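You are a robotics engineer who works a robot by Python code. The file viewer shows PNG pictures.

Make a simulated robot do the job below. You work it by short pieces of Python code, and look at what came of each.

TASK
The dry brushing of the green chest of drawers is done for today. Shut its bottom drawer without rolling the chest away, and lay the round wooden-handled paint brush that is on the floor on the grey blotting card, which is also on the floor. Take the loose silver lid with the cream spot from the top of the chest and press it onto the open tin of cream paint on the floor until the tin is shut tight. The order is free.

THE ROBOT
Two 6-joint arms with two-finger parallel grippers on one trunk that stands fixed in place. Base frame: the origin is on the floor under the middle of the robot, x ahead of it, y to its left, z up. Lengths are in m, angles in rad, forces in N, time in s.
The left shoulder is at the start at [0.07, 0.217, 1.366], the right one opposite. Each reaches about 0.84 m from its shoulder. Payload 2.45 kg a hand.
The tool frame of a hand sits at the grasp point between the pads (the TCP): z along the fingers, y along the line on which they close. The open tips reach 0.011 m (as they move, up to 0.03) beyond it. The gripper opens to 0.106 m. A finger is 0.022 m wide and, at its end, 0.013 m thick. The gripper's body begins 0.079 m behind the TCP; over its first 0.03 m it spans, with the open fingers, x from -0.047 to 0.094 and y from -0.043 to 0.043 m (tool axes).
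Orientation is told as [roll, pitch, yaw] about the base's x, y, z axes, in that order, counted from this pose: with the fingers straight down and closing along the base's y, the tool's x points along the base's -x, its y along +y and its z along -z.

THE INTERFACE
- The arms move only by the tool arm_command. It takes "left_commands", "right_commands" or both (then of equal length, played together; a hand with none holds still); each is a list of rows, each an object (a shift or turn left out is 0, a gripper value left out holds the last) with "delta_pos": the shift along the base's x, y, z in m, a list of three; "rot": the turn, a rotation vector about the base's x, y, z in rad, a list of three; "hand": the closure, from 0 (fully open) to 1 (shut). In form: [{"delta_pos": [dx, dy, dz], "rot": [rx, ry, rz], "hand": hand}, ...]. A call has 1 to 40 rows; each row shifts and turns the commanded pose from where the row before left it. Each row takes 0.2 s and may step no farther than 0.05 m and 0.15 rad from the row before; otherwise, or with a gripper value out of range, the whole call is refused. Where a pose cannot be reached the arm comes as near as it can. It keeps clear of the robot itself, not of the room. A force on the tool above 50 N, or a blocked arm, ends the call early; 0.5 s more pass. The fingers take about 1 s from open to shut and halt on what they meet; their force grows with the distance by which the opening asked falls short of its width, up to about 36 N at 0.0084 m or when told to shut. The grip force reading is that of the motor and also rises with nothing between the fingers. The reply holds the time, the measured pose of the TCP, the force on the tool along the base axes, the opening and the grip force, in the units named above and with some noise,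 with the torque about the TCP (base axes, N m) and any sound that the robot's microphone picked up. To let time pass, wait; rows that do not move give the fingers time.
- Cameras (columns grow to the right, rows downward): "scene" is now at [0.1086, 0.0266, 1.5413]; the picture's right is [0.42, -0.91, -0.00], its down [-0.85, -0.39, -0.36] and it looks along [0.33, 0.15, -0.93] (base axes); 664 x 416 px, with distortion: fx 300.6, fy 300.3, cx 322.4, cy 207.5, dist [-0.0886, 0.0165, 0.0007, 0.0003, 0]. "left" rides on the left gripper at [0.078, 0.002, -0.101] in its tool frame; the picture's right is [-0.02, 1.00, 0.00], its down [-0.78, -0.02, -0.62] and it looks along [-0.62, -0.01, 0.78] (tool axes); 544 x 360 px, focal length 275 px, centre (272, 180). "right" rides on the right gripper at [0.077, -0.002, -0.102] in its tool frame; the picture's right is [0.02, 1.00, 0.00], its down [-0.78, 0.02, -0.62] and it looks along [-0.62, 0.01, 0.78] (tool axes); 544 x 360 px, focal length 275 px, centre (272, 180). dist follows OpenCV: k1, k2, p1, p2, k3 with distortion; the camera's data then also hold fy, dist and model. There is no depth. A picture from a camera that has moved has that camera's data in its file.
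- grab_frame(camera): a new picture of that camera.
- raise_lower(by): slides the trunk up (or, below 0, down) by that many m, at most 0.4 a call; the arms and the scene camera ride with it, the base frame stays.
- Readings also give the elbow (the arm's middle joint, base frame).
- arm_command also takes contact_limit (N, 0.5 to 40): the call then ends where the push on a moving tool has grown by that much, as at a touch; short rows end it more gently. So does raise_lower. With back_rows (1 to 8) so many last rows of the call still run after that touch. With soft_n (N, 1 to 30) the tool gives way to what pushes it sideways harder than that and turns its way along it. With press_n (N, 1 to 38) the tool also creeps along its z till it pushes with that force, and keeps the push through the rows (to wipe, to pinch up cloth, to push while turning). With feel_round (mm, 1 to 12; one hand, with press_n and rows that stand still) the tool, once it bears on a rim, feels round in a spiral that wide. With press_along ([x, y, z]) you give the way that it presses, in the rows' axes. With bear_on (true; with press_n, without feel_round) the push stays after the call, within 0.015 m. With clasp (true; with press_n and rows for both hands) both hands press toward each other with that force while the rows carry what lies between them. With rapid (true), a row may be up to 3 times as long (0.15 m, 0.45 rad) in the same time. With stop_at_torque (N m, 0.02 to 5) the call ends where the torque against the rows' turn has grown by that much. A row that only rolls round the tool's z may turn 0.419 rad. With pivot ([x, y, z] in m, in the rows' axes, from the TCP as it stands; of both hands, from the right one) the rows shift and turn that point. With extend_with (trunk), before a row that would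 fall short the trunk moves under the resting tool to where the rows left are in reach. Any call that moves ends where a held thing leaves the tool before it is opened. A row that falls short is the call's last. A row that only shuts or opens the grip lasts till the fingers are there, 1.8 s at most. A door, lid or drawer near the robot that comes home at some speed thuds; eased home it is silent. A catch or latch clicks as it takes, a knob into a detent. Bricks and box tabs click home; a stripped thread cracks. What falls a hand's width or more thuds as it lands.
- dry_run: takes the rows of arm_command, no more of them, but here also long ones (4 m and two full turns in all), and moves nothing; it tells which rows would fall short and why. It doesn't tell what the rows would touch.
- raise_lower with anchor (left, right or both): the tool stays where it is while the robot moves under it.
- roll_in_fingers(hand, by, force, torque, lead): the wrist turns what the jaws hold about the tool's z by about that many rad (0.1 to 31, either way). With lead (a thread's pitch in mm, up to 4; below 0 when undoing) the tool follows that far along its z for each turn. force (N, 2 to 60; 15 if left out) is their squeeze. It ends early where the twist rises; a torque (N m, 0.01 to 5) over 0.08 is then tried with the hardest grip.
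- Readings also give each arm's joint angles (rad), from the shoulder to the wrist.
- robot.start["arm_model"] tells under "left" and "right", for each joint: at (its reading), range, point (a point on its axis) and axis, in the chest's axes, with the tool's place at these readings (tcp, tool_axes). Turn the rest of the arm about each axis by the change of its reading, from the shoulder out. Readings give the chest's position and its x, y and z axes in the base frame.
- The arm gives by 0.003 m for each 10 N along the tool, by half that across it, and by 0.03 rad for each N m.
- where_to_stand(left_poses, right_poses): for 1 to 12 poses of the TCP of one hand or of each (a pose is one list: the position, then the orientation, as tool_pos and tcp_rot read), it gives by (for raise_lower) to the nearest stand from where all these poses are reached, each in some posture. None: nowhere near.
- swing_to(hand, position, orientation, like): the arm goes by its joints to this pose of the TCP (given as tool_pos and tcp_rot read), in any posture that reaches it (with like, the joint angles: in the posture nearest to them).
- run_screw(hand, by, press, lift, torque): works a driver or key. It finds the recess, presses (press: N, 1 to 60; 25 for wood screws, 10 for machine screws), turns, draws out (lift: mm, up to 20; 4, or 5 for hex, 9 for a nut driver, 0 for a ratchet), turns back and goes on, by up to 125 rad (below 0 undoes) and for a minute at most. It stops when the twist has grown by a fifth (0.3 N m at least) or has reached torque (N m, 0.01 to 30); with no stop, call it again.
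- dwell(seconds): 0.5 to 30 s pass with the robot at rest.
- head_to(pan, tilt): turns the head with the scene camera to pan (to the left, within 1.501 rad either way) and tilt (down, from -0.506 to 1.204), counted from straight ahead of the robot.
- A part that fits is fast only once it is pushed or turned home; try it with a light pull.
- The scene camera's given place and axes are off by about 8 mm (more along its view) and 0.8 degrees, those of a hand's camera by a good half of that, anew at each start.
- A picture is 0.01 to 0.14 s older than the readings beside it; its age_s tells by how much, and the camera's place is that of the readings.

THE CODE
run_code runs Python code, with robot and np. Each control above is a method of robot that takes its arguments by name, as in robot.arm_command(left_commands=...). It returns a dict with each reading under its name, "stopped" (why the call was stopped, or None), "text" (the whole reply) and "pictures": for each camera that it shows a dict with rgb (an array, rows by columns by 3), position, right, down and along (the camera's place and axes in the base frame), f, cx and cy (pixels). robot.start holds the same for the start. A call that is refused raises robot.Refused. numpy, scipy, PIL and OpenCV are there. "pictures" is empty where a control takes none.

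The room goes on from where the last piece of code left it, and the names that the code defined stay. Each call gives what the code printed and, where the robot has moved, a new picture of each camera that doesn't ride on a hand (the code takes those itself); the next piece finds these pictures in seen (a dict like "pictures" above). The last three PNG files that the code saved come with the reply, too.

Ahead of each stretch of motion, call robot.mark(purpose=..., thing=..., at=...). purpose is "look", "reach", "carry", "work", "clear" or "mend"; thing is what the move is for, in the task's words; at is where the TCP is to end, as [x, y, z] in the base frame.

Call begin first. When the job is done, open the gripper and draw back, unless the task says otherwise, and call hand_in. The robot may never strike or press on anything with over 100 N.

Request:
begin()

```text
The code runs in /workdir/runs/start0.
time_s: 0.0
left_tool_pos: [0.382, 0.3142, 0.9344]
left_tcp_rot: [-0.001, 0.002, -0.001]
left_wrist_force: [-0.1, -0.4, -0.2]
left_torque: [0.0, 0.0, 0.02]
left_grip_width: 0.1059
left_grip_force: 0.0
left_joint angles: [-0.145, 0.525, 0.0, 2.0, 0.534, -1.796, 0.216]
left_elbow: [0.0628, 0.3645, 1.1041]
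right_tool_pos: [0.6018, -0.0598, 0.9476]
right_tcp_rot: [0.0, 0.002, 0.0]
right_wrist_force: [0.4, -0.2, 0.2]
right_torque: [0.0, -0.01, 0.02]
right_grip_width: 0.106
right_grip_force: 0.2
right_joint angles: [0.73, -0.3, 0.0, 0.888, -0.223, -1.637, 0.188]
right_elbow: [0.2817, -0.1269, 1.1755]
trunk travel left (down, up): [-0.838, 0.102]
chest position: [0.0043, 0.0012, 1.3653]
chest axes: [[1.0, 0.0004, -0.0028], [-0.0004, 1.0, -0.0011], [0.0028, 0.0011, 1.0]]
head pan, tilt: [0.429, 1.201]
at 0 s; pictures: scene
```

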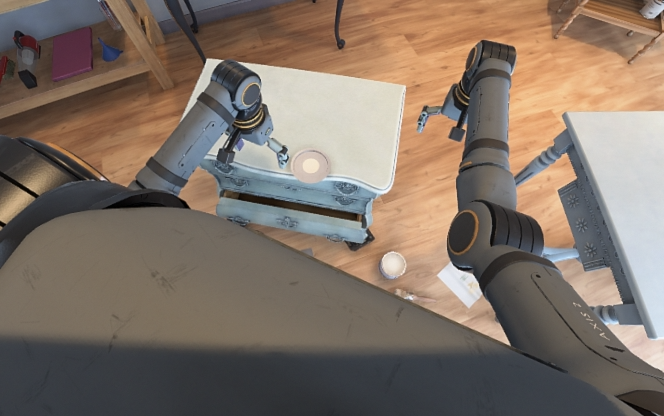

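```python
from PIL import Image
import cv2, json
print(robot.start.keys())
print(robot.start['text'])
print(robot.start['arm_model'])
def save(p,name,scale=2,crop=None):
    im=Image.fromarray(np.asarray(p['rgb']).astype(np.uint8))
    if crop: im=im.crop(crop)
    im=im.resize((int(im.width*scale),int(im.height*scale)),Image.LANCZOS)
    im.save(name)
P0={}
for c in ['scene','left','right']:
    r=robot.grab_frame(camera=c)
    P0[c]=r['pictures'][c]
    print({k:v for k,v in P0[c].items() if k!='rgb'})
    save(P0[c],c+'.png')
```

```text
dict_keys(['stopped', 'text', 'time_s', 'left_tool_pos', 'left_tcp_rot', 'left_wrist_force', 'left_torque', 'left_grip_width', 'left_grip_force', 'left_joint angles', 'left_elbow', 'right_tool_pos', 'right_tcp_rot', 'right_wrist_force', 'right_torque', 'right_grip_width', 'right_grip_force', 'right_joint angles', 'right_elbow', 'trunk travel left (down, up)', 'chest position', 'chest axes', 'head pan, tilt', 'pictures', 'arm_model'])
time_s: 0.0
left_tool_pos: [0.382, 0.3142, 0.9344]
left_tcp_rot: [-0.001, 0.002, -0.001]
left_wrist_force: [-0.1, -0.4, -0.2]
left_torque: [0.0, 0.0, 0.02]
left_grip_width: 0.1059
left_grip_force: 0.0
left_joint angles: [-0.145, 0.525, 0.0, 2.0, 0.534, -1.796, 0.216]
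left_elbow: [0.0628, 0.3645, 1.1041]
right_tool_pos: [0.6018, -0.0598, 0.9476]
right_tcp_rot: [0.0, 0.002, 0.0]
right_wrist_force: [0.4, -0.2, 0.2]
right_torque: [0.0, -0.01, 0.02]
right_grip_width: 0.106
right_grip_force: 0.2
right_joint angles: [0.73, -0.3, 0.0, 0.888, -0.223, -1.637, 0.188]
right_elbow: [0.2817, -0.1269, 1.1755]
trunk travel left (down, up): [-0.838, 0.102]
chest position: [0.0043, 0.0012, 1.3653]
chest axes: [[1.0, 0.0004, -0.0028], [-0.0004, 1.0, -0.0011], [0.0028, 0.0011, 1.0]]
head pan, tilt: [0.429, 1.201]
{'left': {'at': [-0.14469, 0.525, 0.0, 1.99962, 0.53355, -1.79594, 0.21572], 'range': [[-1.15192, 2.96706], [-0.40143, 2.56563], [0.0, 0.0], [0.03491, 2.51327], [-2.86234, 2.86234], [-2.00713, 0.95993], [-3.00197, 3.00197]], 'point': [[0.0662, 0.1461, 0.0008], [0.0662, 0.2152, 0.0009], [0.0553, 0.26, -0.0756], [0.0591, 0.3646, -0.2581], [0.1661, 0.3566, -0.2594], [0.3746, 0.3108, -0.2096], [0.3749, 0.3109, -0.2646]], 'axis': [[0.0, -1.0, -0.0011], [0.99, 0.0002, -0.1414], [0.0, 0.0, 0.0], [-0.0709, -0.8648, -0.4971], [-0.9512, 0.2086, -0.2273], [-0.2138, -0.9769, -0.0021], [-0.0045, -0.0012, 1.0]], 'slides': [False, False, False, False, False, False, False], 'tcp': [0.3756, 0.3111, -0.4266], 'tool_axes': [[-1.0, -0.0002, -0.0045], [-0.0002, 1.0, 0.0012], [0.0045, 0.0012, -1.0]]}, 'right': {'at': [0.72937, -0.3002, 0.0, 0.88855, -0.22288, -1.63729, 0.18815], 'range': [[-1.15192, 2.96706], [-0.40143, 2.56563], [0.0, 0.0], [0.03491, 2.51327], [-2.86234, 2.86234], [-2.00713, 0.95993], [-3.00197, 3.00197]], 'point': [[0.0662, -0.1492, 0.0005], [0.0662, -0.2182, 0.0004], [0.1232, -0.1917, -0.063], [0.2782, -0.13, -0.1912], [0.3801, -0.1039, -0.2126], [0.5949, -0.0631, -0.197], [0.5952, -0.063, -0.252]], 'axis': [[0.0, -1.0, -0.0011], [-0.7437, 0.0007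, -0.6685], [0.0, 0.0, 0.0], [0.1977, -0.955, -0.221], [0.9799, 0.1864, 0.071], [0.1869, -0.9824, -0.0006], [0.0044, 0.0015, -1.0]], 'slides': [False, False, False, False, False, False, False], 'tcp': [0.5959, -0.0627, -0.414], 'tool_axes': [[-1.0, 0.0001, -0.0044], [0.0001, 1.0, 0.0015], [0.0044, 0.0015, -1.0]]}}
{'position': array([0.1086, 0.0266, 1.5413]), 'right': array([ 4.161e-01, -9.093e-01, -1.000e-04]), 'down': array([-0.8485, -0.3882, -0.3596]), 'along': array([ 0.3269,  0.1497, -0.9331]), 'f': 300.6, 'cx': 322.4, 'cy': 207.5, 'fy': 300.3, 'dist': array([-0.0886,  0.0165,  0.0007,  0.0003,  0.    ]), 'model': 'radial', 'age_s': 0.092}
{'position': array([0.3031, 0.3142, 1.037 ]), 'right': array([ 0.021 ,  0.9998, -0.001 ]), 'down': array([ 0.7841, -0.0158,  0.6205]), 'along': array([ 0.6203, -0.0138, -0.7842]), 'f': 275.1, 'cx': 272.0, 'cy': 180.0, 'age_s': 0.11}
{'position': array([ 0.5253, -0.0616,  1.0503]), 'right': array([-1.960e-02,  9.999e-01, -4.000e-04]), 'down': array([0.7837, 0.0156, 0.621 ]), 'along': array([ 0.6209,  0.0118, -0.7838]), 'f': 275.1, 'cx': 272.0, 'cy': 180.0, 'age_s': 0.102}
at 0 s; pictures: scene.png, left.png, right.png
```

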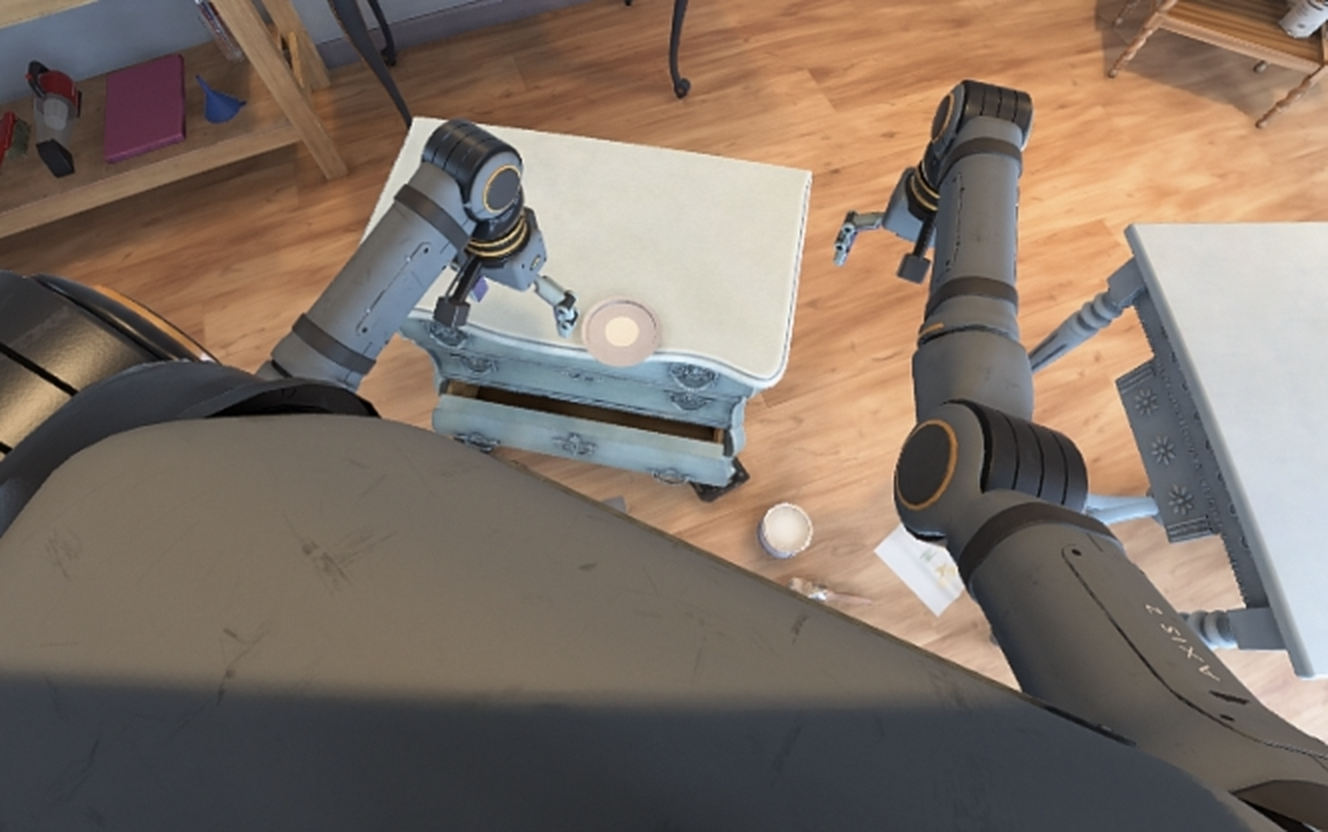

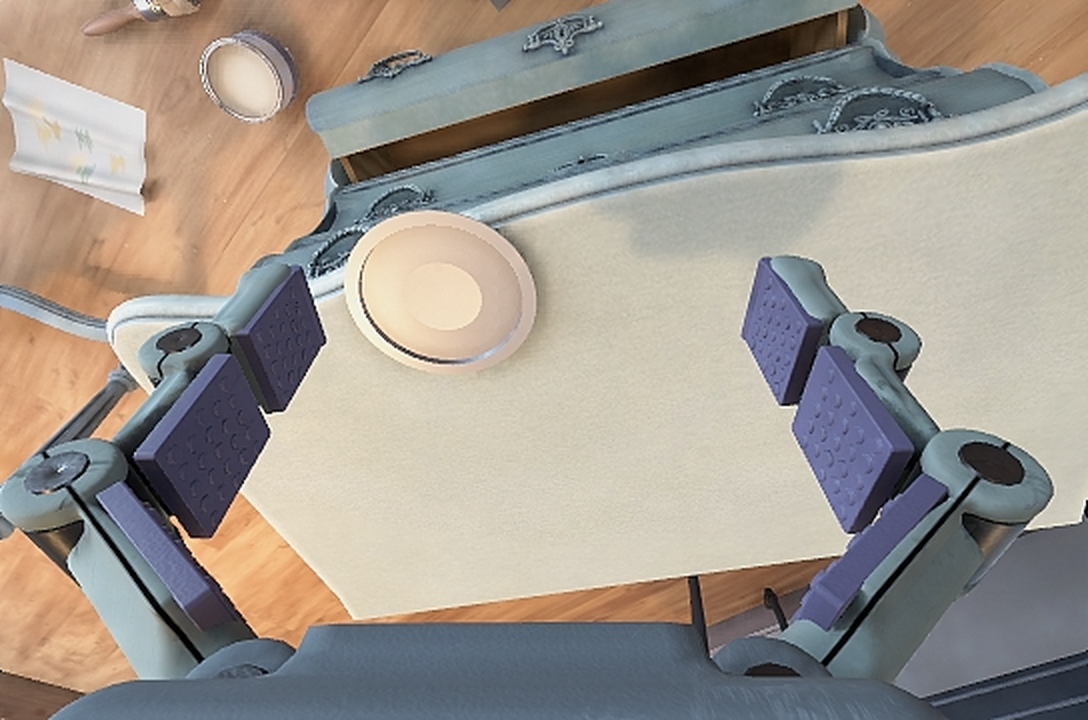

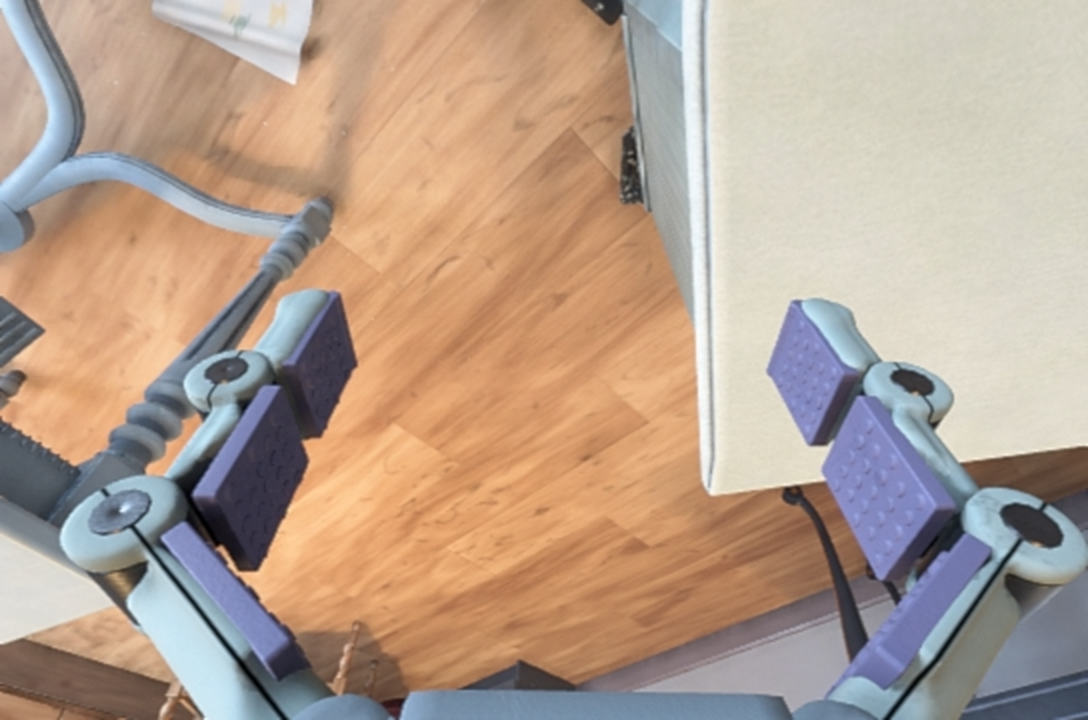

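```python
def ray(p,u,v):
    fy=p.get('fy',p['f'])
    if 'dist' in p and p['dist'] is not None:
        K=np.array([[p['f'],0,p['cx']],[0,fy,p['cy']],[0,0,1.]])
        x,y=cv2.undistortPointsIter(np.array([[[u,v]]],float),K,np.array(p['dist'],float),None,None,(3,100,1e-10))[0,0]
    else:
        x=(u-p['cx'])/p['f']; y=(v-p['cy'])/fy
    d=np.array(p['along'])+x*np.array(p['right'])+y*np.array(p['down'])
    return np.array(p['position'],float),d/np.linalg.norm(d)
def onz(p,u,v,z):
    o,d=ray(p,u,v); return o+d*(z-o[2])/d[2]
def proj(p,X):
    X=np.atleast_2d(X)-np.array(p['position'])
    z=X@np.array(p['along']); x=X@np.array(p['right'])/z; y=X@np.array(p['down'])/z
    if 'dist' in p and p['dist'] is not None:
        k1,k2,p1,p2,k3=p['dist']; r2=x*x+y*y; s=1+k1*r2+k2*r2**2+k3*r2**3
        x,y=x*s+2*p1*x*y+p2*(r2+2*x*x), y*s+p1*(r2+2*y*y)+2*p2*x*y
    return np.stack([p['cx']+p['f']*x,p['cy']+p.get('fy',p['f'])*y],1)
def tri(*obs):
    A=np.zeros((3,3));b=np.zeros(3);R=[]
    for p,u,v in obs:
        o,d=ray(p,u,v);M=np.eye(3)-np.outer(d,d);A+=M;b+=M@o;R.append((o,M))
    X=np.linalg.solve(A,b)
    return X,[round(float(np.linalg.norm(M@(X-o))),4) for o,M in R]
np.set_printoptions(precision=4,suppress=True)
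S,L,Rr=P0['scene'],P0['left'],P0['right']
print('lid',tri((S,310.5,165.5),(L,222,148.5)))
print('tin',tri((S,393,265),(L,120,39)))
print('back right corner',tri((S,405.5,85.5),(L,177,309),(Rr,355,247)))
print('brush tip',tri((S,437,301),(L,42,15)))
print('paper corner',tri((L,72,107),(Rr,148,41)))
save(S,'s1.png',6,(190,130,410,280))
save(S,'s2.png',8,(350,220,500,320))
save(L,'l1.png',4,(0,0,300,200))
```

```text
lid (array([0.4974, 0.2454, 0.7308]), [0.005, 0.005])
tin (array([ 0.4895, -0.179 ,  0.0661]), [0.0042, 0.0042])
back right corner (array([0.9192, 0.087 , 0.7369]), [0.0073, 0.0086, 0.0076])
brush tip (array([ 0.4309, -0.4621, -0.0273]), [0.006, 0.006])
paper corner (array([ 0.7461, -0.4958, -0.0094]), [0.0056, 0.0056])
at 0 s; pictures: s1.png, s2.png, l1.png
```

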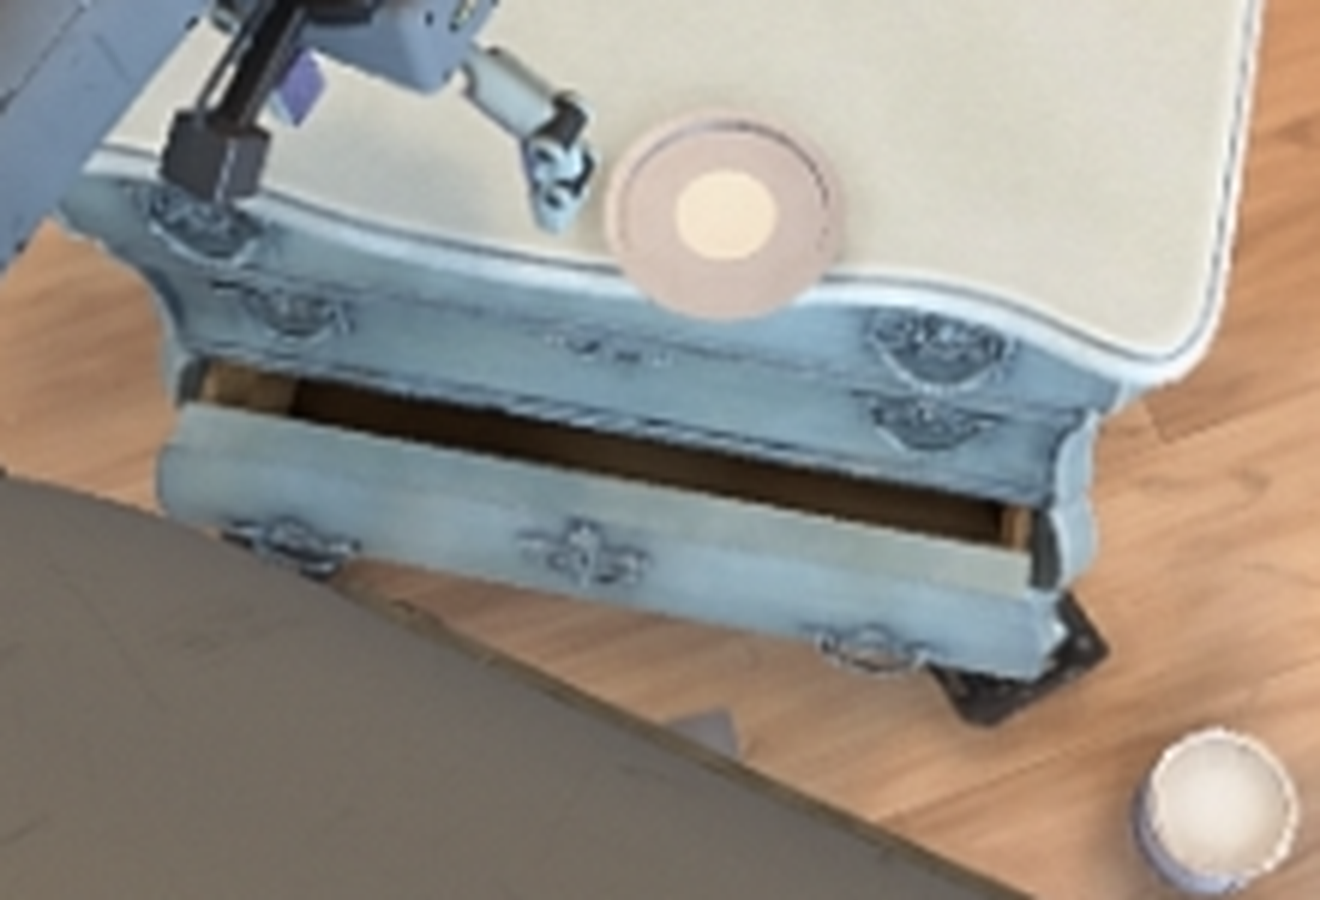

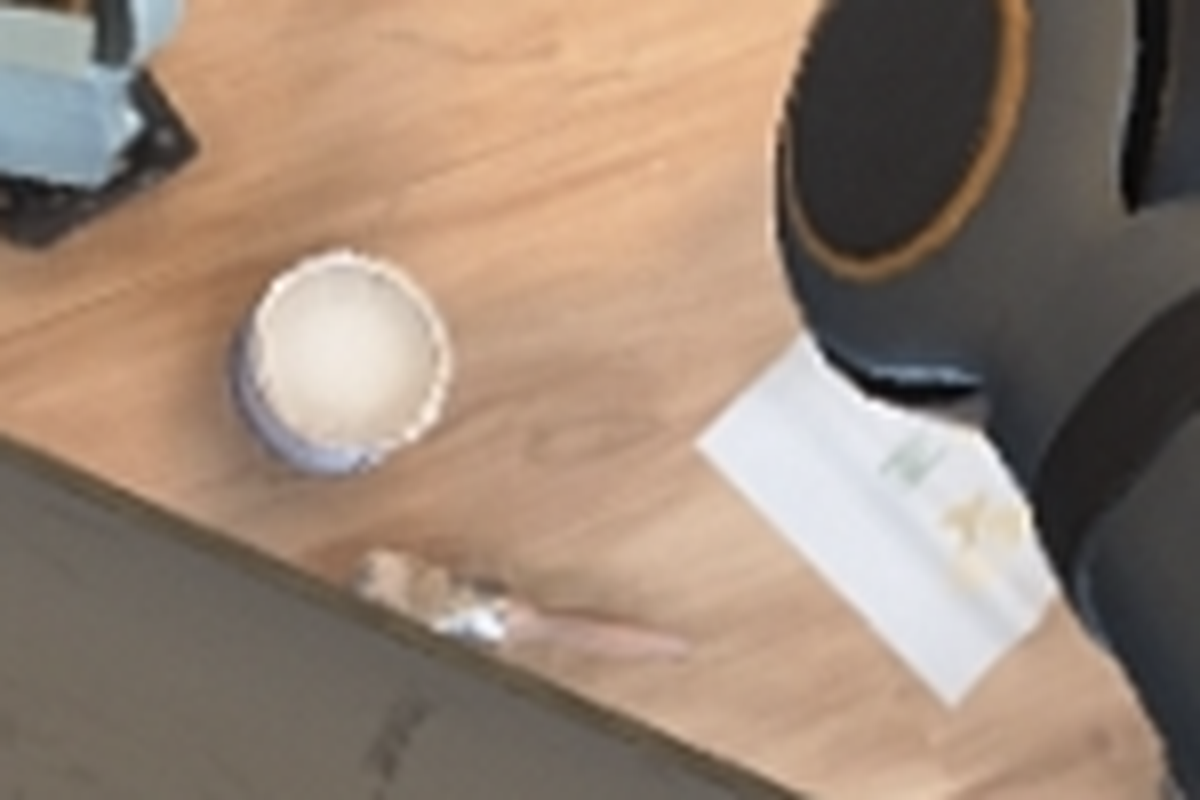

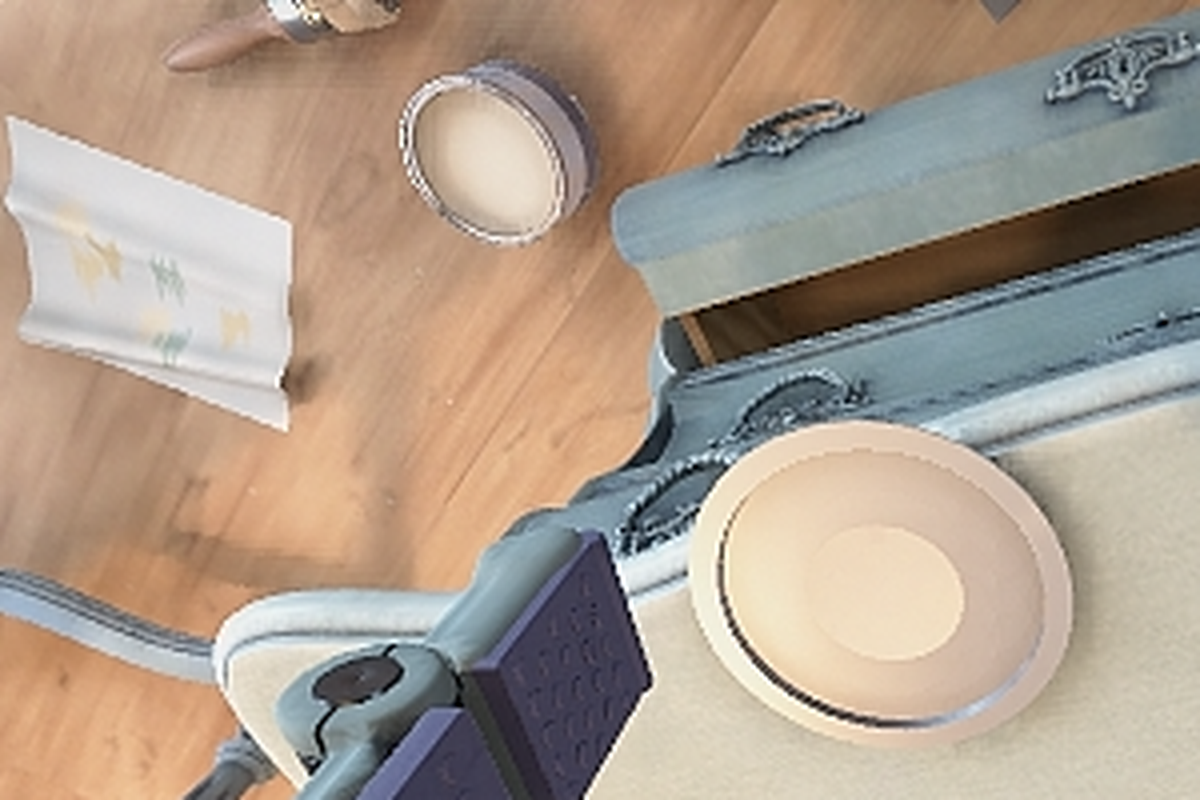

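```python
save(L,'l1.png',9,(160,90,290,200))
save(L,'l2.png',14,(85,0,165,70))
save(L,'l3.png',4,(140,0,544,130))
for z in (0.72,0.73,0.74):
    pts=[onz(L,u/4,v/4,z) for u,v in [(690,570),(1073,600),(860,421),(905,748),(740,463),(1020,480),(1025,706),(750,692)]]
    pts=np.array(pts)
    A=np.c_[2*pts[:,:2],np.ones(len(pts))];b=(pts[:,:2]**2).sum(1);s=np.linalg.lstsq(A,b,rcond=None)[0]
    print(z,s[:2],np.sqrt(s[2]+s[0]**2+s[1]**2))
print('card corner',onz(L,250,5,0),onz(S,190+728/6,130+710/6,0))
```

```text
0.72 [0.5015 0.2407] 0.06442895550896821
0.73 [0.4952 0.243 ] 0.062396496344648764
0.74 [0.4889 0.2453] 0.06036403718032648
card corner [0.4085 0.2406 0.    ] [0.4162 0.2312 0.    ]
at 0 s; pictures: l1.png, l2.png, l3.png
```

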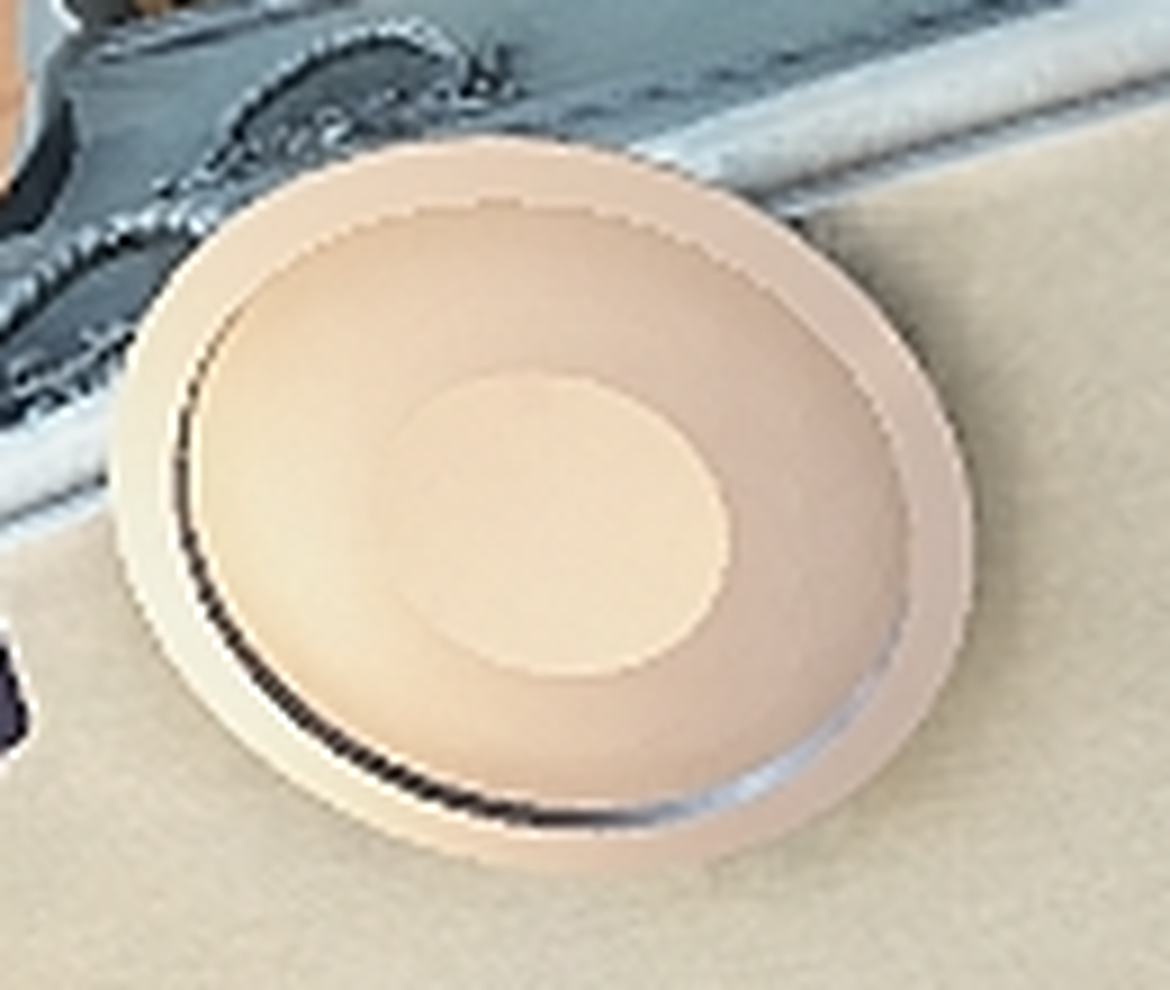

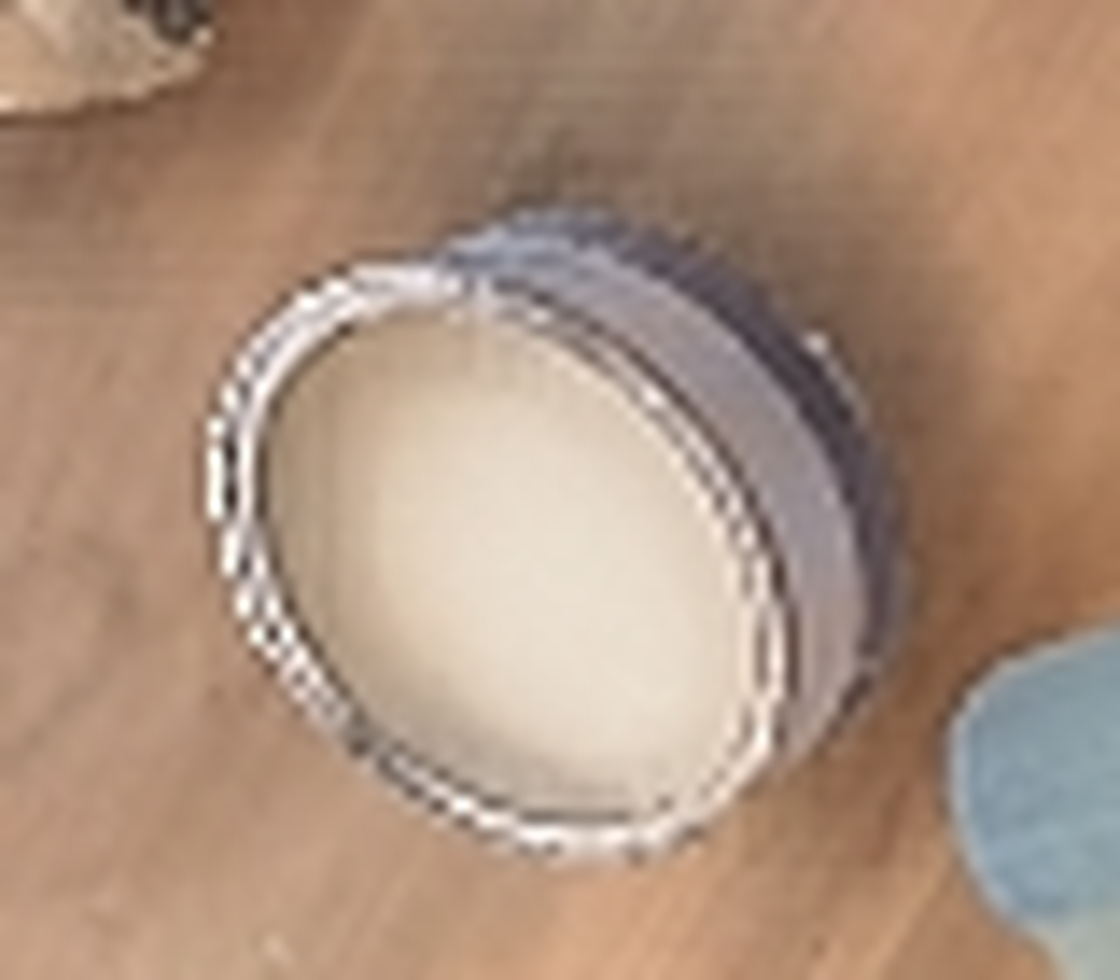

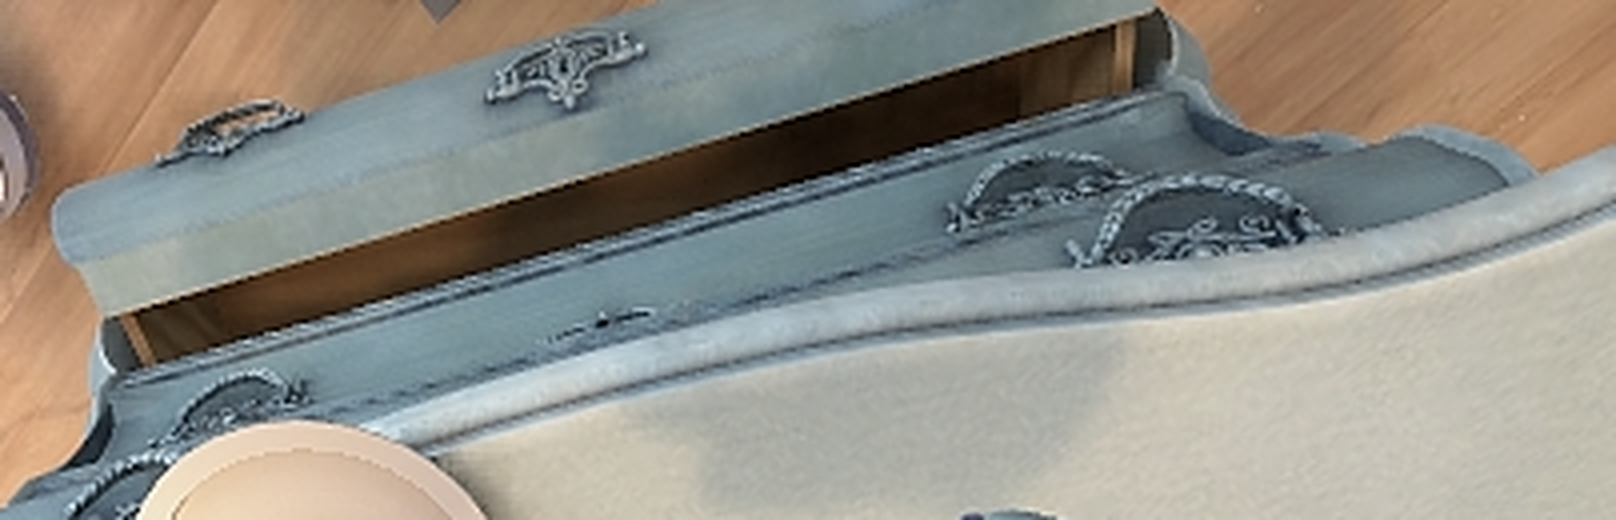

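```python
def circ(pts):
    pts=np.array(pts);A=np.c_[2*pts[:,:2],np.ones(len(pts))];b=(pts[:,:2]**2).sum(1);s=np.linalg.lstsq(A,b,rcond=None)[0]
    r=np.sqrt(s[2]+s[0]**2+s[1]**2);return s[:2],r,np.linalg.norm(pts[:,:2]-s[:2],axis=1)-r
def px(x,y,sc,ox,oy): return ox+x/sc-0.5,oy+y/sc-0.5
s1=lambda x,y:(S,*px(x,y,6,190,130))
l3=lambda x,y:(L,*px(x,y,4,140,0))
l2=lambda x,y:(L,*px(x,y,14,85,0))
l1=lambda x,y:(L,*px(x,y,9,160,90))
print('drawer top back right',tri(s1(1032,552),l3(103,318)))
print('drawer top back left',tri(s1(185,402),l3(1160,6)))
print('keyhole',tri(s1(585,553),l3(562,68)))
print('right handle',tri(s1(875,650),l3(240,125)))
print('mid keyhole',tri(s1(605,345),l3(603,322)))
print('mid drawer lower right corner',tri(s1(1045,503),l3(120,380)))
print('mid drawer lower left corner',tri(s1(195,360),l3(1170,92)))
print('front right top corner',tri(s1(1185,372),(L,*px(228,612,4,0,0))))
for z in (0.06,0.07,0.08,0.09):
    print(z,circ([onz(*l2(x,y),z) for x,y in [(207,450),(300,295),(420,262),(600,335),(745,500),(793,660),(740,795),(600,860),(400,790),(260,640)]]))
print('tin bottom',circ([onz(*l2(x,y),0) for x,y in [(560,205),(700,245),(820,340),(890,470),(910,570),(880,680)]]))
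print('top edge (flat) ',[onz(*l3(x,y),0.722) for x,y in [(445,455),(700,380),(900,340),(1100,325),(1300,305),(1590,220)]])
print('top edge (outer) ',[onz(*l3(x,y),0.712) for x,y in [(375,428),(700,330),(900,285),(1100,272),(1300,243),(1590,155)]])
print('left of lid flat',onz(*l1(110,510),0.722),onz(*l1(0,552),0.722),'outer',onz(*l1(130,400),0.712),onz(*l1(0,440),0.712))
print('inner',circ([onz(*l1(x,y),0.73) for x,y in [(172,470),(230,325),(380,220),(520,203),(720,260),(870,420),(912,560),(850,735),(600,828),(380,780),(230,640)]]))
print('outer',circ([onz(*l1(x,y),0.73) for x,y in [(108,460),(170,280),(330,170),(500,135),(720,185),(900,340),(975,540),(910,750),(620,875),(380,830),(170,650)]]))
```

```text
drawer top back right (array([0.5303, 0.0436, 0.3494]), [0.0065, 0.0065])
drawer top back left (array([0.3635, 0.5922, 0.4524]), [0.0017, 0.0017])
keyhole (array([0.3995, 0.3262, 0.358 ]), [0.0057, 0.0057])
right handle (array([0.4437, 0.1236, 0.2548]), [0.0087, 0.0087])
mid keyhole (array([0.4955, 0.3448, 0.4857]), [0.0083, 0.0083])
mid drawer lower right corner (array([0.5652, 0.0483, 0.3585]), [0.0055, 0.0055])
mid drawer lower left corner (array([0.406 , 0.6316, 0.4012]), [0.0038, 0.0038])
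front right top corner (array([0.5187, 0.0021, 0.7085]), [0.0099, 0.0099])
0.06 (array([ 0.4911, -0.181 ]), np.float64(0.06277098968579946), array([ 0.0011, -0.0006,  0.0002, -0.0008, -0.0002,  0.0014, -0.0003,
       -0.0002, -0.0009,  0.0003]))
0.07 (array([ 0.4892, -0.1759]), np.float64(0.06212850258563948), array([ 0.0011, -0.0006,  0.0002, -0.0008, -0.0002,  0.0014, -0.0003,
       -0.0002, -0.0009,  0.0003]))
0.08 (array([ 0.4872, -0.1708]), np.float64(0.06148601548547761), array([ 0.0011, -0.0006,  0.0002, -0.0008, -0.0002,  0.0014, -0.0003,
       -0.0002, -0.0008,  0.0003]))
0.09 (array([ 0.4853, -0.1658]), np.float64(0.06084352838531494), array([ 0.0011, -0.0006,  0.0002, -0.0008, -0.0002,  0.0014, -0.0003,
       -0.0002, -0.0008,  0.0003]))
tin bottom (array([ 0.4862, -0.1699]), np.float64(0.06078736595718342), array([ 0.0002, -0.0005,  0.0004, -0.0003,  0.0003, -0.0001]))
top edge (flat)  [array([0.4475, 0.2848, 0.722 ]), array([0.4255, 0.3611, 0.722 ]), array([0.415 , 0.4175, 0.722 ]), array([0.4119, 0.4734, 0.722 ]), array([0.4074, 0.5278, 0.722 ]), array([0.3865, 0.5963, 0.722 ])]
top edge (outer)  [array([0.4427, 0.2627, 0.712 ]), array([0.4144, 0.3615, 0.712 ]), array([0.4027, 0.4178, 0.712 ]), array([0.4003, 0.474 , 0.712 ]), array([0.3936, 0.5276, 0.712 ]), array([0.3727, 0.5958, 0.712 ])]
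left of lid flat [0.4921 0.1764 0.722 ] [0.4991 0.1581 0.722 ] outer [0.4794 0.1796 0.712 ] [0.4857 0.1586 0.712 ]
inner (array([0.4947, 0.2423]), np.float64(0.053142569070112756), array([ 0.0006, -0.0001,  0.0003,  0.0002,  0.0001, -0.0012, -0.0002,
        0.0014, -0.0005,  0.0001, -0.0008]))
outer (array([0.4948, 0.2424]), np.float64(0.06248583612881592), array([ 0.0003,  0.0003, -0.0004,  0.0003,  0.0005, -0.0007, -0.0005,
        0.0009, -0.0001, -0.    , -0.0005]))
at 0 s; pictures: none, as the robot has not moved
```

```python
from scipy.spatial.transform import Rotation as Rot, Slerp
from scipy.optimize import least_squares
R0=np.diag([-1.,1,-1])
def rpy2R(r): return Rot.from_euler('xyz',r).as_matrix()@R0
def R2rpy(R): return Rot.from_matrix(R@R0.T).as_euler('xyz')
def horiz(yaw,up=1,pitch=0):
    y=np.radians(yaw);p=np.radians(pitch)
    z=np.array([np.cos(y)*np.cos(p),np.sin(y)*np.cos(p),-np.sin(p)])
    x=up*np.array([-np.sin(y),np.cos(y),0]);return np.c_[x,np.cross(z,x),z]
def pose(p,R): return [float(v) for v in list(p)+list(R2rpy(R))]
AM=robot.start['arm_model']
def fk(hand,q,cz):
    m=AM[hand];R=np.eye(3);t=np.zeros(3);pts=[]
    for i in range(7):
        a=np.array(m['axis'][i]);p=np.array(m['point'][i]);pts.append(R@p+t)
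        if np.linalg.norm(a)>0:
            Ri=Rot.from_rotvec(a/np.linalg.norm(a)*(q[i]-m['at'][i])).as_matrix()
            t=t+R@(p-Ri@p);R=R@Ri
    CA=np.array(robot.start['chest axes']).T;c=np.array([0.0043,0.0012,cz])
    return c+CA@(R@np.array(m['tcp'])+t),CA@R@np.array(m['tool_axes']).T,[c+CA@p for p in pts]
print(fk('left',robot.start['left_joint angles'],1.3653)[:2])
lid=np.array([0.49,0.245,0.735]);tin=np.array([0.487,-0.17,0.085])
for up in (1,-1):
  for yaw in (0,20):
    R=horiz(yaw,up);r=robot.where_to_stand(left_poses=[pose(lid-0.125*R[:,2],R),pose(lid-0.08*R[:,2],R)]);print('lid L',up,yaw,r['text'])
  for yaw in (20,35):
    R=horiz(yaw,up);r=robot.where_to_stand(right_poses=[pose(lid-0.125*R[:,2],R),pose(lid-0.08*R[:,2],R)]);print('lid R',up,yaw,r['text'])
  for yaw in (-40,-55,-70):
    R=horiz(yaw,up);r=robot.where_to_stand(left_poses=[pose(tin-0.12*R[:,2],R),pose(tin-0.08*R[:,2],R)]);print('tin L',up,yaw,r['text'])
print('table',[onz(S,u,v,0.75) for u,v in [(564,113),(650,338),(663,112)]], 'leg',onz(Rr,160,105,0))
print('dolly',[onz(*s1(x,y),0.04) for x,y in [(1112,652),(980,728),(930,665),(1070,595)]])
```

```text
(array([0.3785, 0.3118, 0.9373]), array([[-1.    , -0.0006,  0.0016],
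       [-0.0006,  1.    , -0.0003],
       [-0.0016, -0.0003, -1.    ]]))
lid L 1 0 by: -0.2
lid L 1 20 by: None
lid R 1 20 by: None
lid R 1 35 by: None
tin L 1 -40 by: None
tin L 1 -55 by: None
tin L 1 -70 by: None
lid L -1 0 by: -0.2
lid L -1 20 by: None
lid R -1 20 by: None
lid R -1 35 by: None
tin L -1 -40 by: None
tin L -1 -55 by: None
tin L -1 -70 by: None
table [array([ 1.0531, -0.4602,  0.75  ]), array([ 0.4104, -0.7886,  0.75  ]), array([ 1.2433, -0.8192,  0.75  ])] leg [ 0.9829 -0.502   0.    ]
dolly [array([ 0.5928, -0.0495,  0.04  ]), array([0.4841, 0.0285, 0.04  ]), array([0.5172, 0.0888, 0.04  ]), array([0.6255, 0.0024, 0.04  ])]
at 0 s; pictures: scene
```

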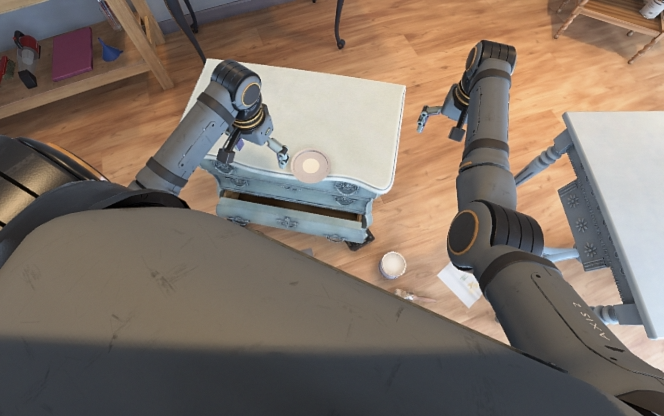

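```python
import time
IDX=[0,1,3,4,5,6]
def ik(hand,p,R,cz,q0=None,n=12,seed=0):
    rg=np.array(AM[hand]['range'])[IDX];rs=np.random.RandomState(seed);out=[]
    def f(x):
        q=np.zeros(7);q[IDX]=x;a,B,_=fk(hand,q,cz)
        return np.r_[a-p,0.3*Rot.from_matrix(B@R.T).as_rotvec()]
    for k in range(n if q0 is None else 1):
        x0=rs.uniform(rg[:,0],rg[:,1]) if q0 is None else np.clip(np.array(q0)[IDX],rg[:,0]+1e-4,rg[:,1]-1e-4)
        s=least_squares(f,x0,bounds=(rg[:,0],rg[:,1]),max_nfev=40)
        q=np.zeros(7);q[IDX]=s.x;e=np.linalg.norm(s.fun)
        if not any(np.abs(q-o[1]).max()<0.05 for o in out): out.append((e,q))
    out.sort(key=lambda o:o[0]);return out
t=time.time()
for yaw in (-30,-45,-60,-75,-90):
    R=horiz(yaw,1);o=ik('left',tin-0.08*R[:,2],R,0.53,n=6);print(yaw,[(round(e,3),q.round(2)) for e,q in o[:2]])
print(time.time()-t)
for z in (0.085,0.15):
  for yaw in (-35,-45,-60,-75,-90,-105):
    R=horiz(yaw,1);p=tin.copy();p[2]=z
    print(z,yaw,[robot.where_to_stand(left_poses=[pose(p-0.08*R[:,2],horiz(yaw,up))])['text'] for up in (1,-1)])
print(time.time()-t)
```

```text
-30 [(np.float64(0.063), array([-0.25, -0.4 ,  0.  ,  1.08, -1.02,  0.84, -1.19])), (np.float64(0.157), array([-0.33, -0.4 ,  0.  ,  1.67,  1.06, -0.77, -3.  ]))]
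-45 [(np.float64(0.017), array([-0.28, -0.4 ,  0.  ,  1.29, -1.45,  0.85, -0.76])), (np.float64(0.017), array([-0.28, -0.4 ,  0.  ,  1.29,  1.7 , -0.85,  2.38]))]
-60 [(np.float64(0.0), array([-0.14, -0.31,  0.  ,  1.26,  1.53, -1.01,  2.62])), (np.float64(0.015), array([-0.15, -0.33,  0.  ,  1.27, -1.64,  0.96, -0.52]))]
-75 [(np.float64(0.0), array([ 0.11, -0.21,  0.  ,  1.03,  1.51, -1.23,  2.69])), (np.float64(0.079), array([ 0.02, -0.31,  0.  ,  1.1 , -1.71,  0.96, -0.47]))]
-90 [(np.float64(0.0), array([ 0.5 , -0.15,  0.  ,  0.48,  1.5 , -1.44,  2.55])), (np.float64(0.109), array([ 0.16, -0.21,  0.  ,  1.3 ,  1.21, -1.45, -3.  ]))]
1.0491759777069092
0.085 -35 ['by: None', 'by: None']
0.085 -45 ['by: None', 'by: None']
0.085 -60 ['by: None', 'by: None']
0.085 -75 ['by: None', 'by: None']
0.085 -90 ['by: None', 'by: None']
0.085 -105 ['by: None', 'by: None']
0.15 -35 ['by: None', 'by: None']
0.15 -45 ['by: None', 'by: None']
0.15 -60 ['by: None', 'by: None']
0.15 -75 ['by: None', 'by: None']
0.15 -90 ['by: None', 'by: None']
0.15 -105 ['by: None', 'by: None']
4.598450183868408
at 0 s; pictures: scene
```

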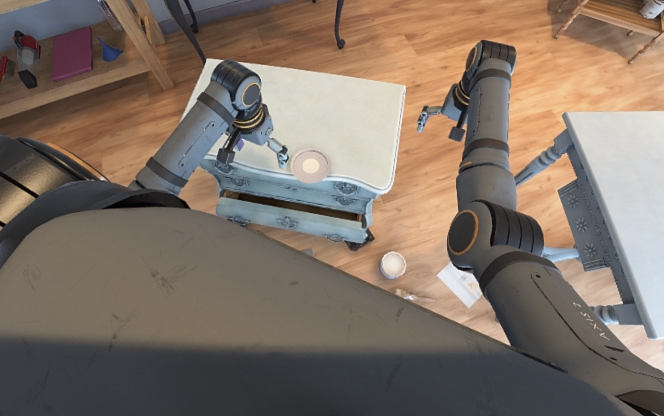

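```python
last=robot.start
def cur(h,r=None):
    r=r or last
    return np.array(r[h+'_tool_pos'],float),rpy2R(r[h+'_tcp_rot'])
def longrows(h,way):
    p,R=cur(h);rows=[]
    for p1,R1 in way:
        rows.append({'delta_pos':[float(v) for v in np.array(p1)-p],'rot':[float(v) for v in Rot.from_matrix(R1@R.T).as_rotvec()]});p,R=np.array(p1),R1
    return rows
for yaw,up in ((-60,1),(-75,1),(-75,-1),(-90,-1)):
    R=horiz(yaw,up)
    r=robot.dry_run(left_commands=longrows('left',[(tin-0.08*R[:,2]+[0,0,0.83],R)]))
    print(yaw,up,r['text'])
    print(robot.where_to_stand(left_poses=[pose(tin-0.08*R[:,2]+[0,0,0.83],R)])['text'])
```

```text
-60 1 left hand would fall short: row 1 (row 1: the arm would meet the robot's body; short by 0.3 m and 1.99 rad; no clear posture reaches the last pose from here; with extend_with the robot looks for a place from which the rows are in reach)
by: None
-75 1 left hand would fall short: row 1 (row 1: the arm would meet the robot's body; short by 0.232 m and 1.641 rad; the last pose is in reach with the trunk moved by -0.75 m; with extend_with the robot looks for a place from which the rows are in reach)
by: -0.8
-75 -1 left hand would fall short: row 1 (row 1: the arm would meet the robot's body; short by 0.023 m and 0.087 rad; the last pose is in reach with the trunk moved by -0.75 m; with extend_with the robot looks for a place from which the rows are in reach)
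by: -0.8
-90 -1 every row is in reach
by: -0.6
at 0 s; pictures: scene
```

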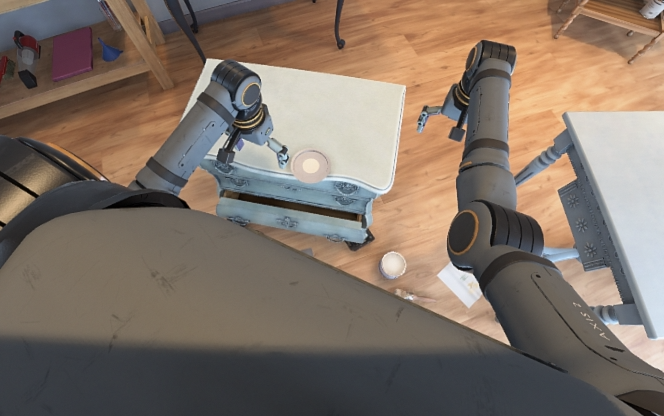

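```python
def down(yaw,tilt=0,tdir=0):
    R=Rot.from_euler('z',yaw,degrees=True).as_matrix()@R0
    t=np.radians(tdir);ax=np.array([np.sin(t),-np.cos(t),0])
    return Rot.from_rotvec(ax*np.radians(tilt)).as_matrix()@R
def ws(h,*ps): return robot.where_to_stand(**{h+'_poses':[pose(p,R) for p,R in ps]})['text'][4:]
for yaw in (-15,0,15,30,45,60,75,90):
    R=horiz(yaw,1)
    print('R tin',yaw,[ws('right',(tin-0.085*R[:,2],horiz(yaw,up)),(tin-0.11*R[:,2],horiz(yaw,up))) for up in (1,-1)],[[(q.round(2)) for e,q in ik('right',tin-0.085*R[:,2],horiz(yaw,up),0.53,n=6) if e<1e-3] for up in (1,-1)])
for dy in (0.055,0,-0.055):
    print('R top',dy,[ws('right',(tin+[0,dy,dz],down(0))) for dz in (0.02,0.1)])
for y in (0,0.05,0.1,0.15):
    print('R floor',y,[ws('right',(np.array([0.36,y,0.03]),down(0,t,90))) for t in (30,45,60,75)])
for y in (0.1,0.15,0.2,0.25,0.3):
    print('L floor',y,[ws('left',(np.array([x,y,0.03]),down(0))) for x in (0.2,0.25,0.3,0.35)])
```

```text
R tin -15 ['None', 'None'] [[array([-0.59, -0.39,  0.  ,  1.58,  0.05,  0.64,  1.2 ])], [array([-0.59, -0.4 ,  0.  ,  1.58,  0.05,  0.63, -1.94])]]
R tin 0 ['None', 'None'] [[array([-0.62, -0.16,  0.  ,  1.66, -0.18,  0.54,  1.6 ])], [array([-0.62, -0.16,  0.  ,  1.66, -0.18,  0.54, -1.54])]]
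R tin 15 ['None', 'None'] [[array([-0.6 ,  0.1 ,  0.  ,  1.65, -0.38,  0.57,  1.99]), array([-0.6 ,  0.1 ,  0.  ,  1.65,  2.76, -0.57, -1.15])], [array([-0.6 ,  0.1 ,  0.  ,  1.65, -0.38,  0.57, -1.16])]]
R tin 30 ['None', '-0.8'] [[array([-0.51,  0.32,  0.  ,  1.56, -0.54,  0.72,  2.29]), array([-0.51,  0.32,  0.  ,  1.56,  2.6 , -0.72, -0.85])], [array([-0.51,  0.32,  0.  ,  1.56, -0.54,  0.72, -0.85])]]
R tin 45 ['-0.8', '-0.8'] [[array([-0.34,  0.44,  0.  ,  1.37,  2.44, -0.98, -0.63])], [array([-0.34,  0.44,  0.  ,  1.37,  2.44, -0.98,  2.51])]]
R tin 60 ['None', 'None'] [[array([-0.08,  0.47,  0.  ,  1.09,  2.25, -1.33, -0.52])], [array([-0.08,  0.47,  0.  ,  1.09,  2.25, -1.33,  2.62])]]
R tin 75 ['None', 'None'] [[array([ 0.31,  0.43,  0.  ,  0.59,  1.98, -1.71, -0.58])], [array([ 0.31,  0.43,  0.  ,  0.59,  1.98, -1.71,  2.56])]]
R tin 90 ['None', 'None'] [[], []]
R top 0.055 ['None', 'None']
R top 0 ['-0.7', '-0.7']
R top -0.055 ['-0.7', '-0.7']
R floor 0 ['None', 'None', 'None', 'None']
R floor 0.05 ['None', 'None', 'None', 'None']
R floor 0.1 ['None', 'None', 'None', 'None']
R floor 0.15 ['None', 'None', 'None', 'None']
L floor 0.1 ['None', 'None', 'None', 'None']
L floor 0.15 ['None', 'None', 'None', 'None']
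L floor 0.2 ['None', 'None', 'None', '-0.6']
L floor 0.25 ['None', 'None', '-0.7', '-0.8']
L floor 0.3 ['-0.7', '-0.7', '-0.7', '-0.8']
at 0 s; pictures: scene
```

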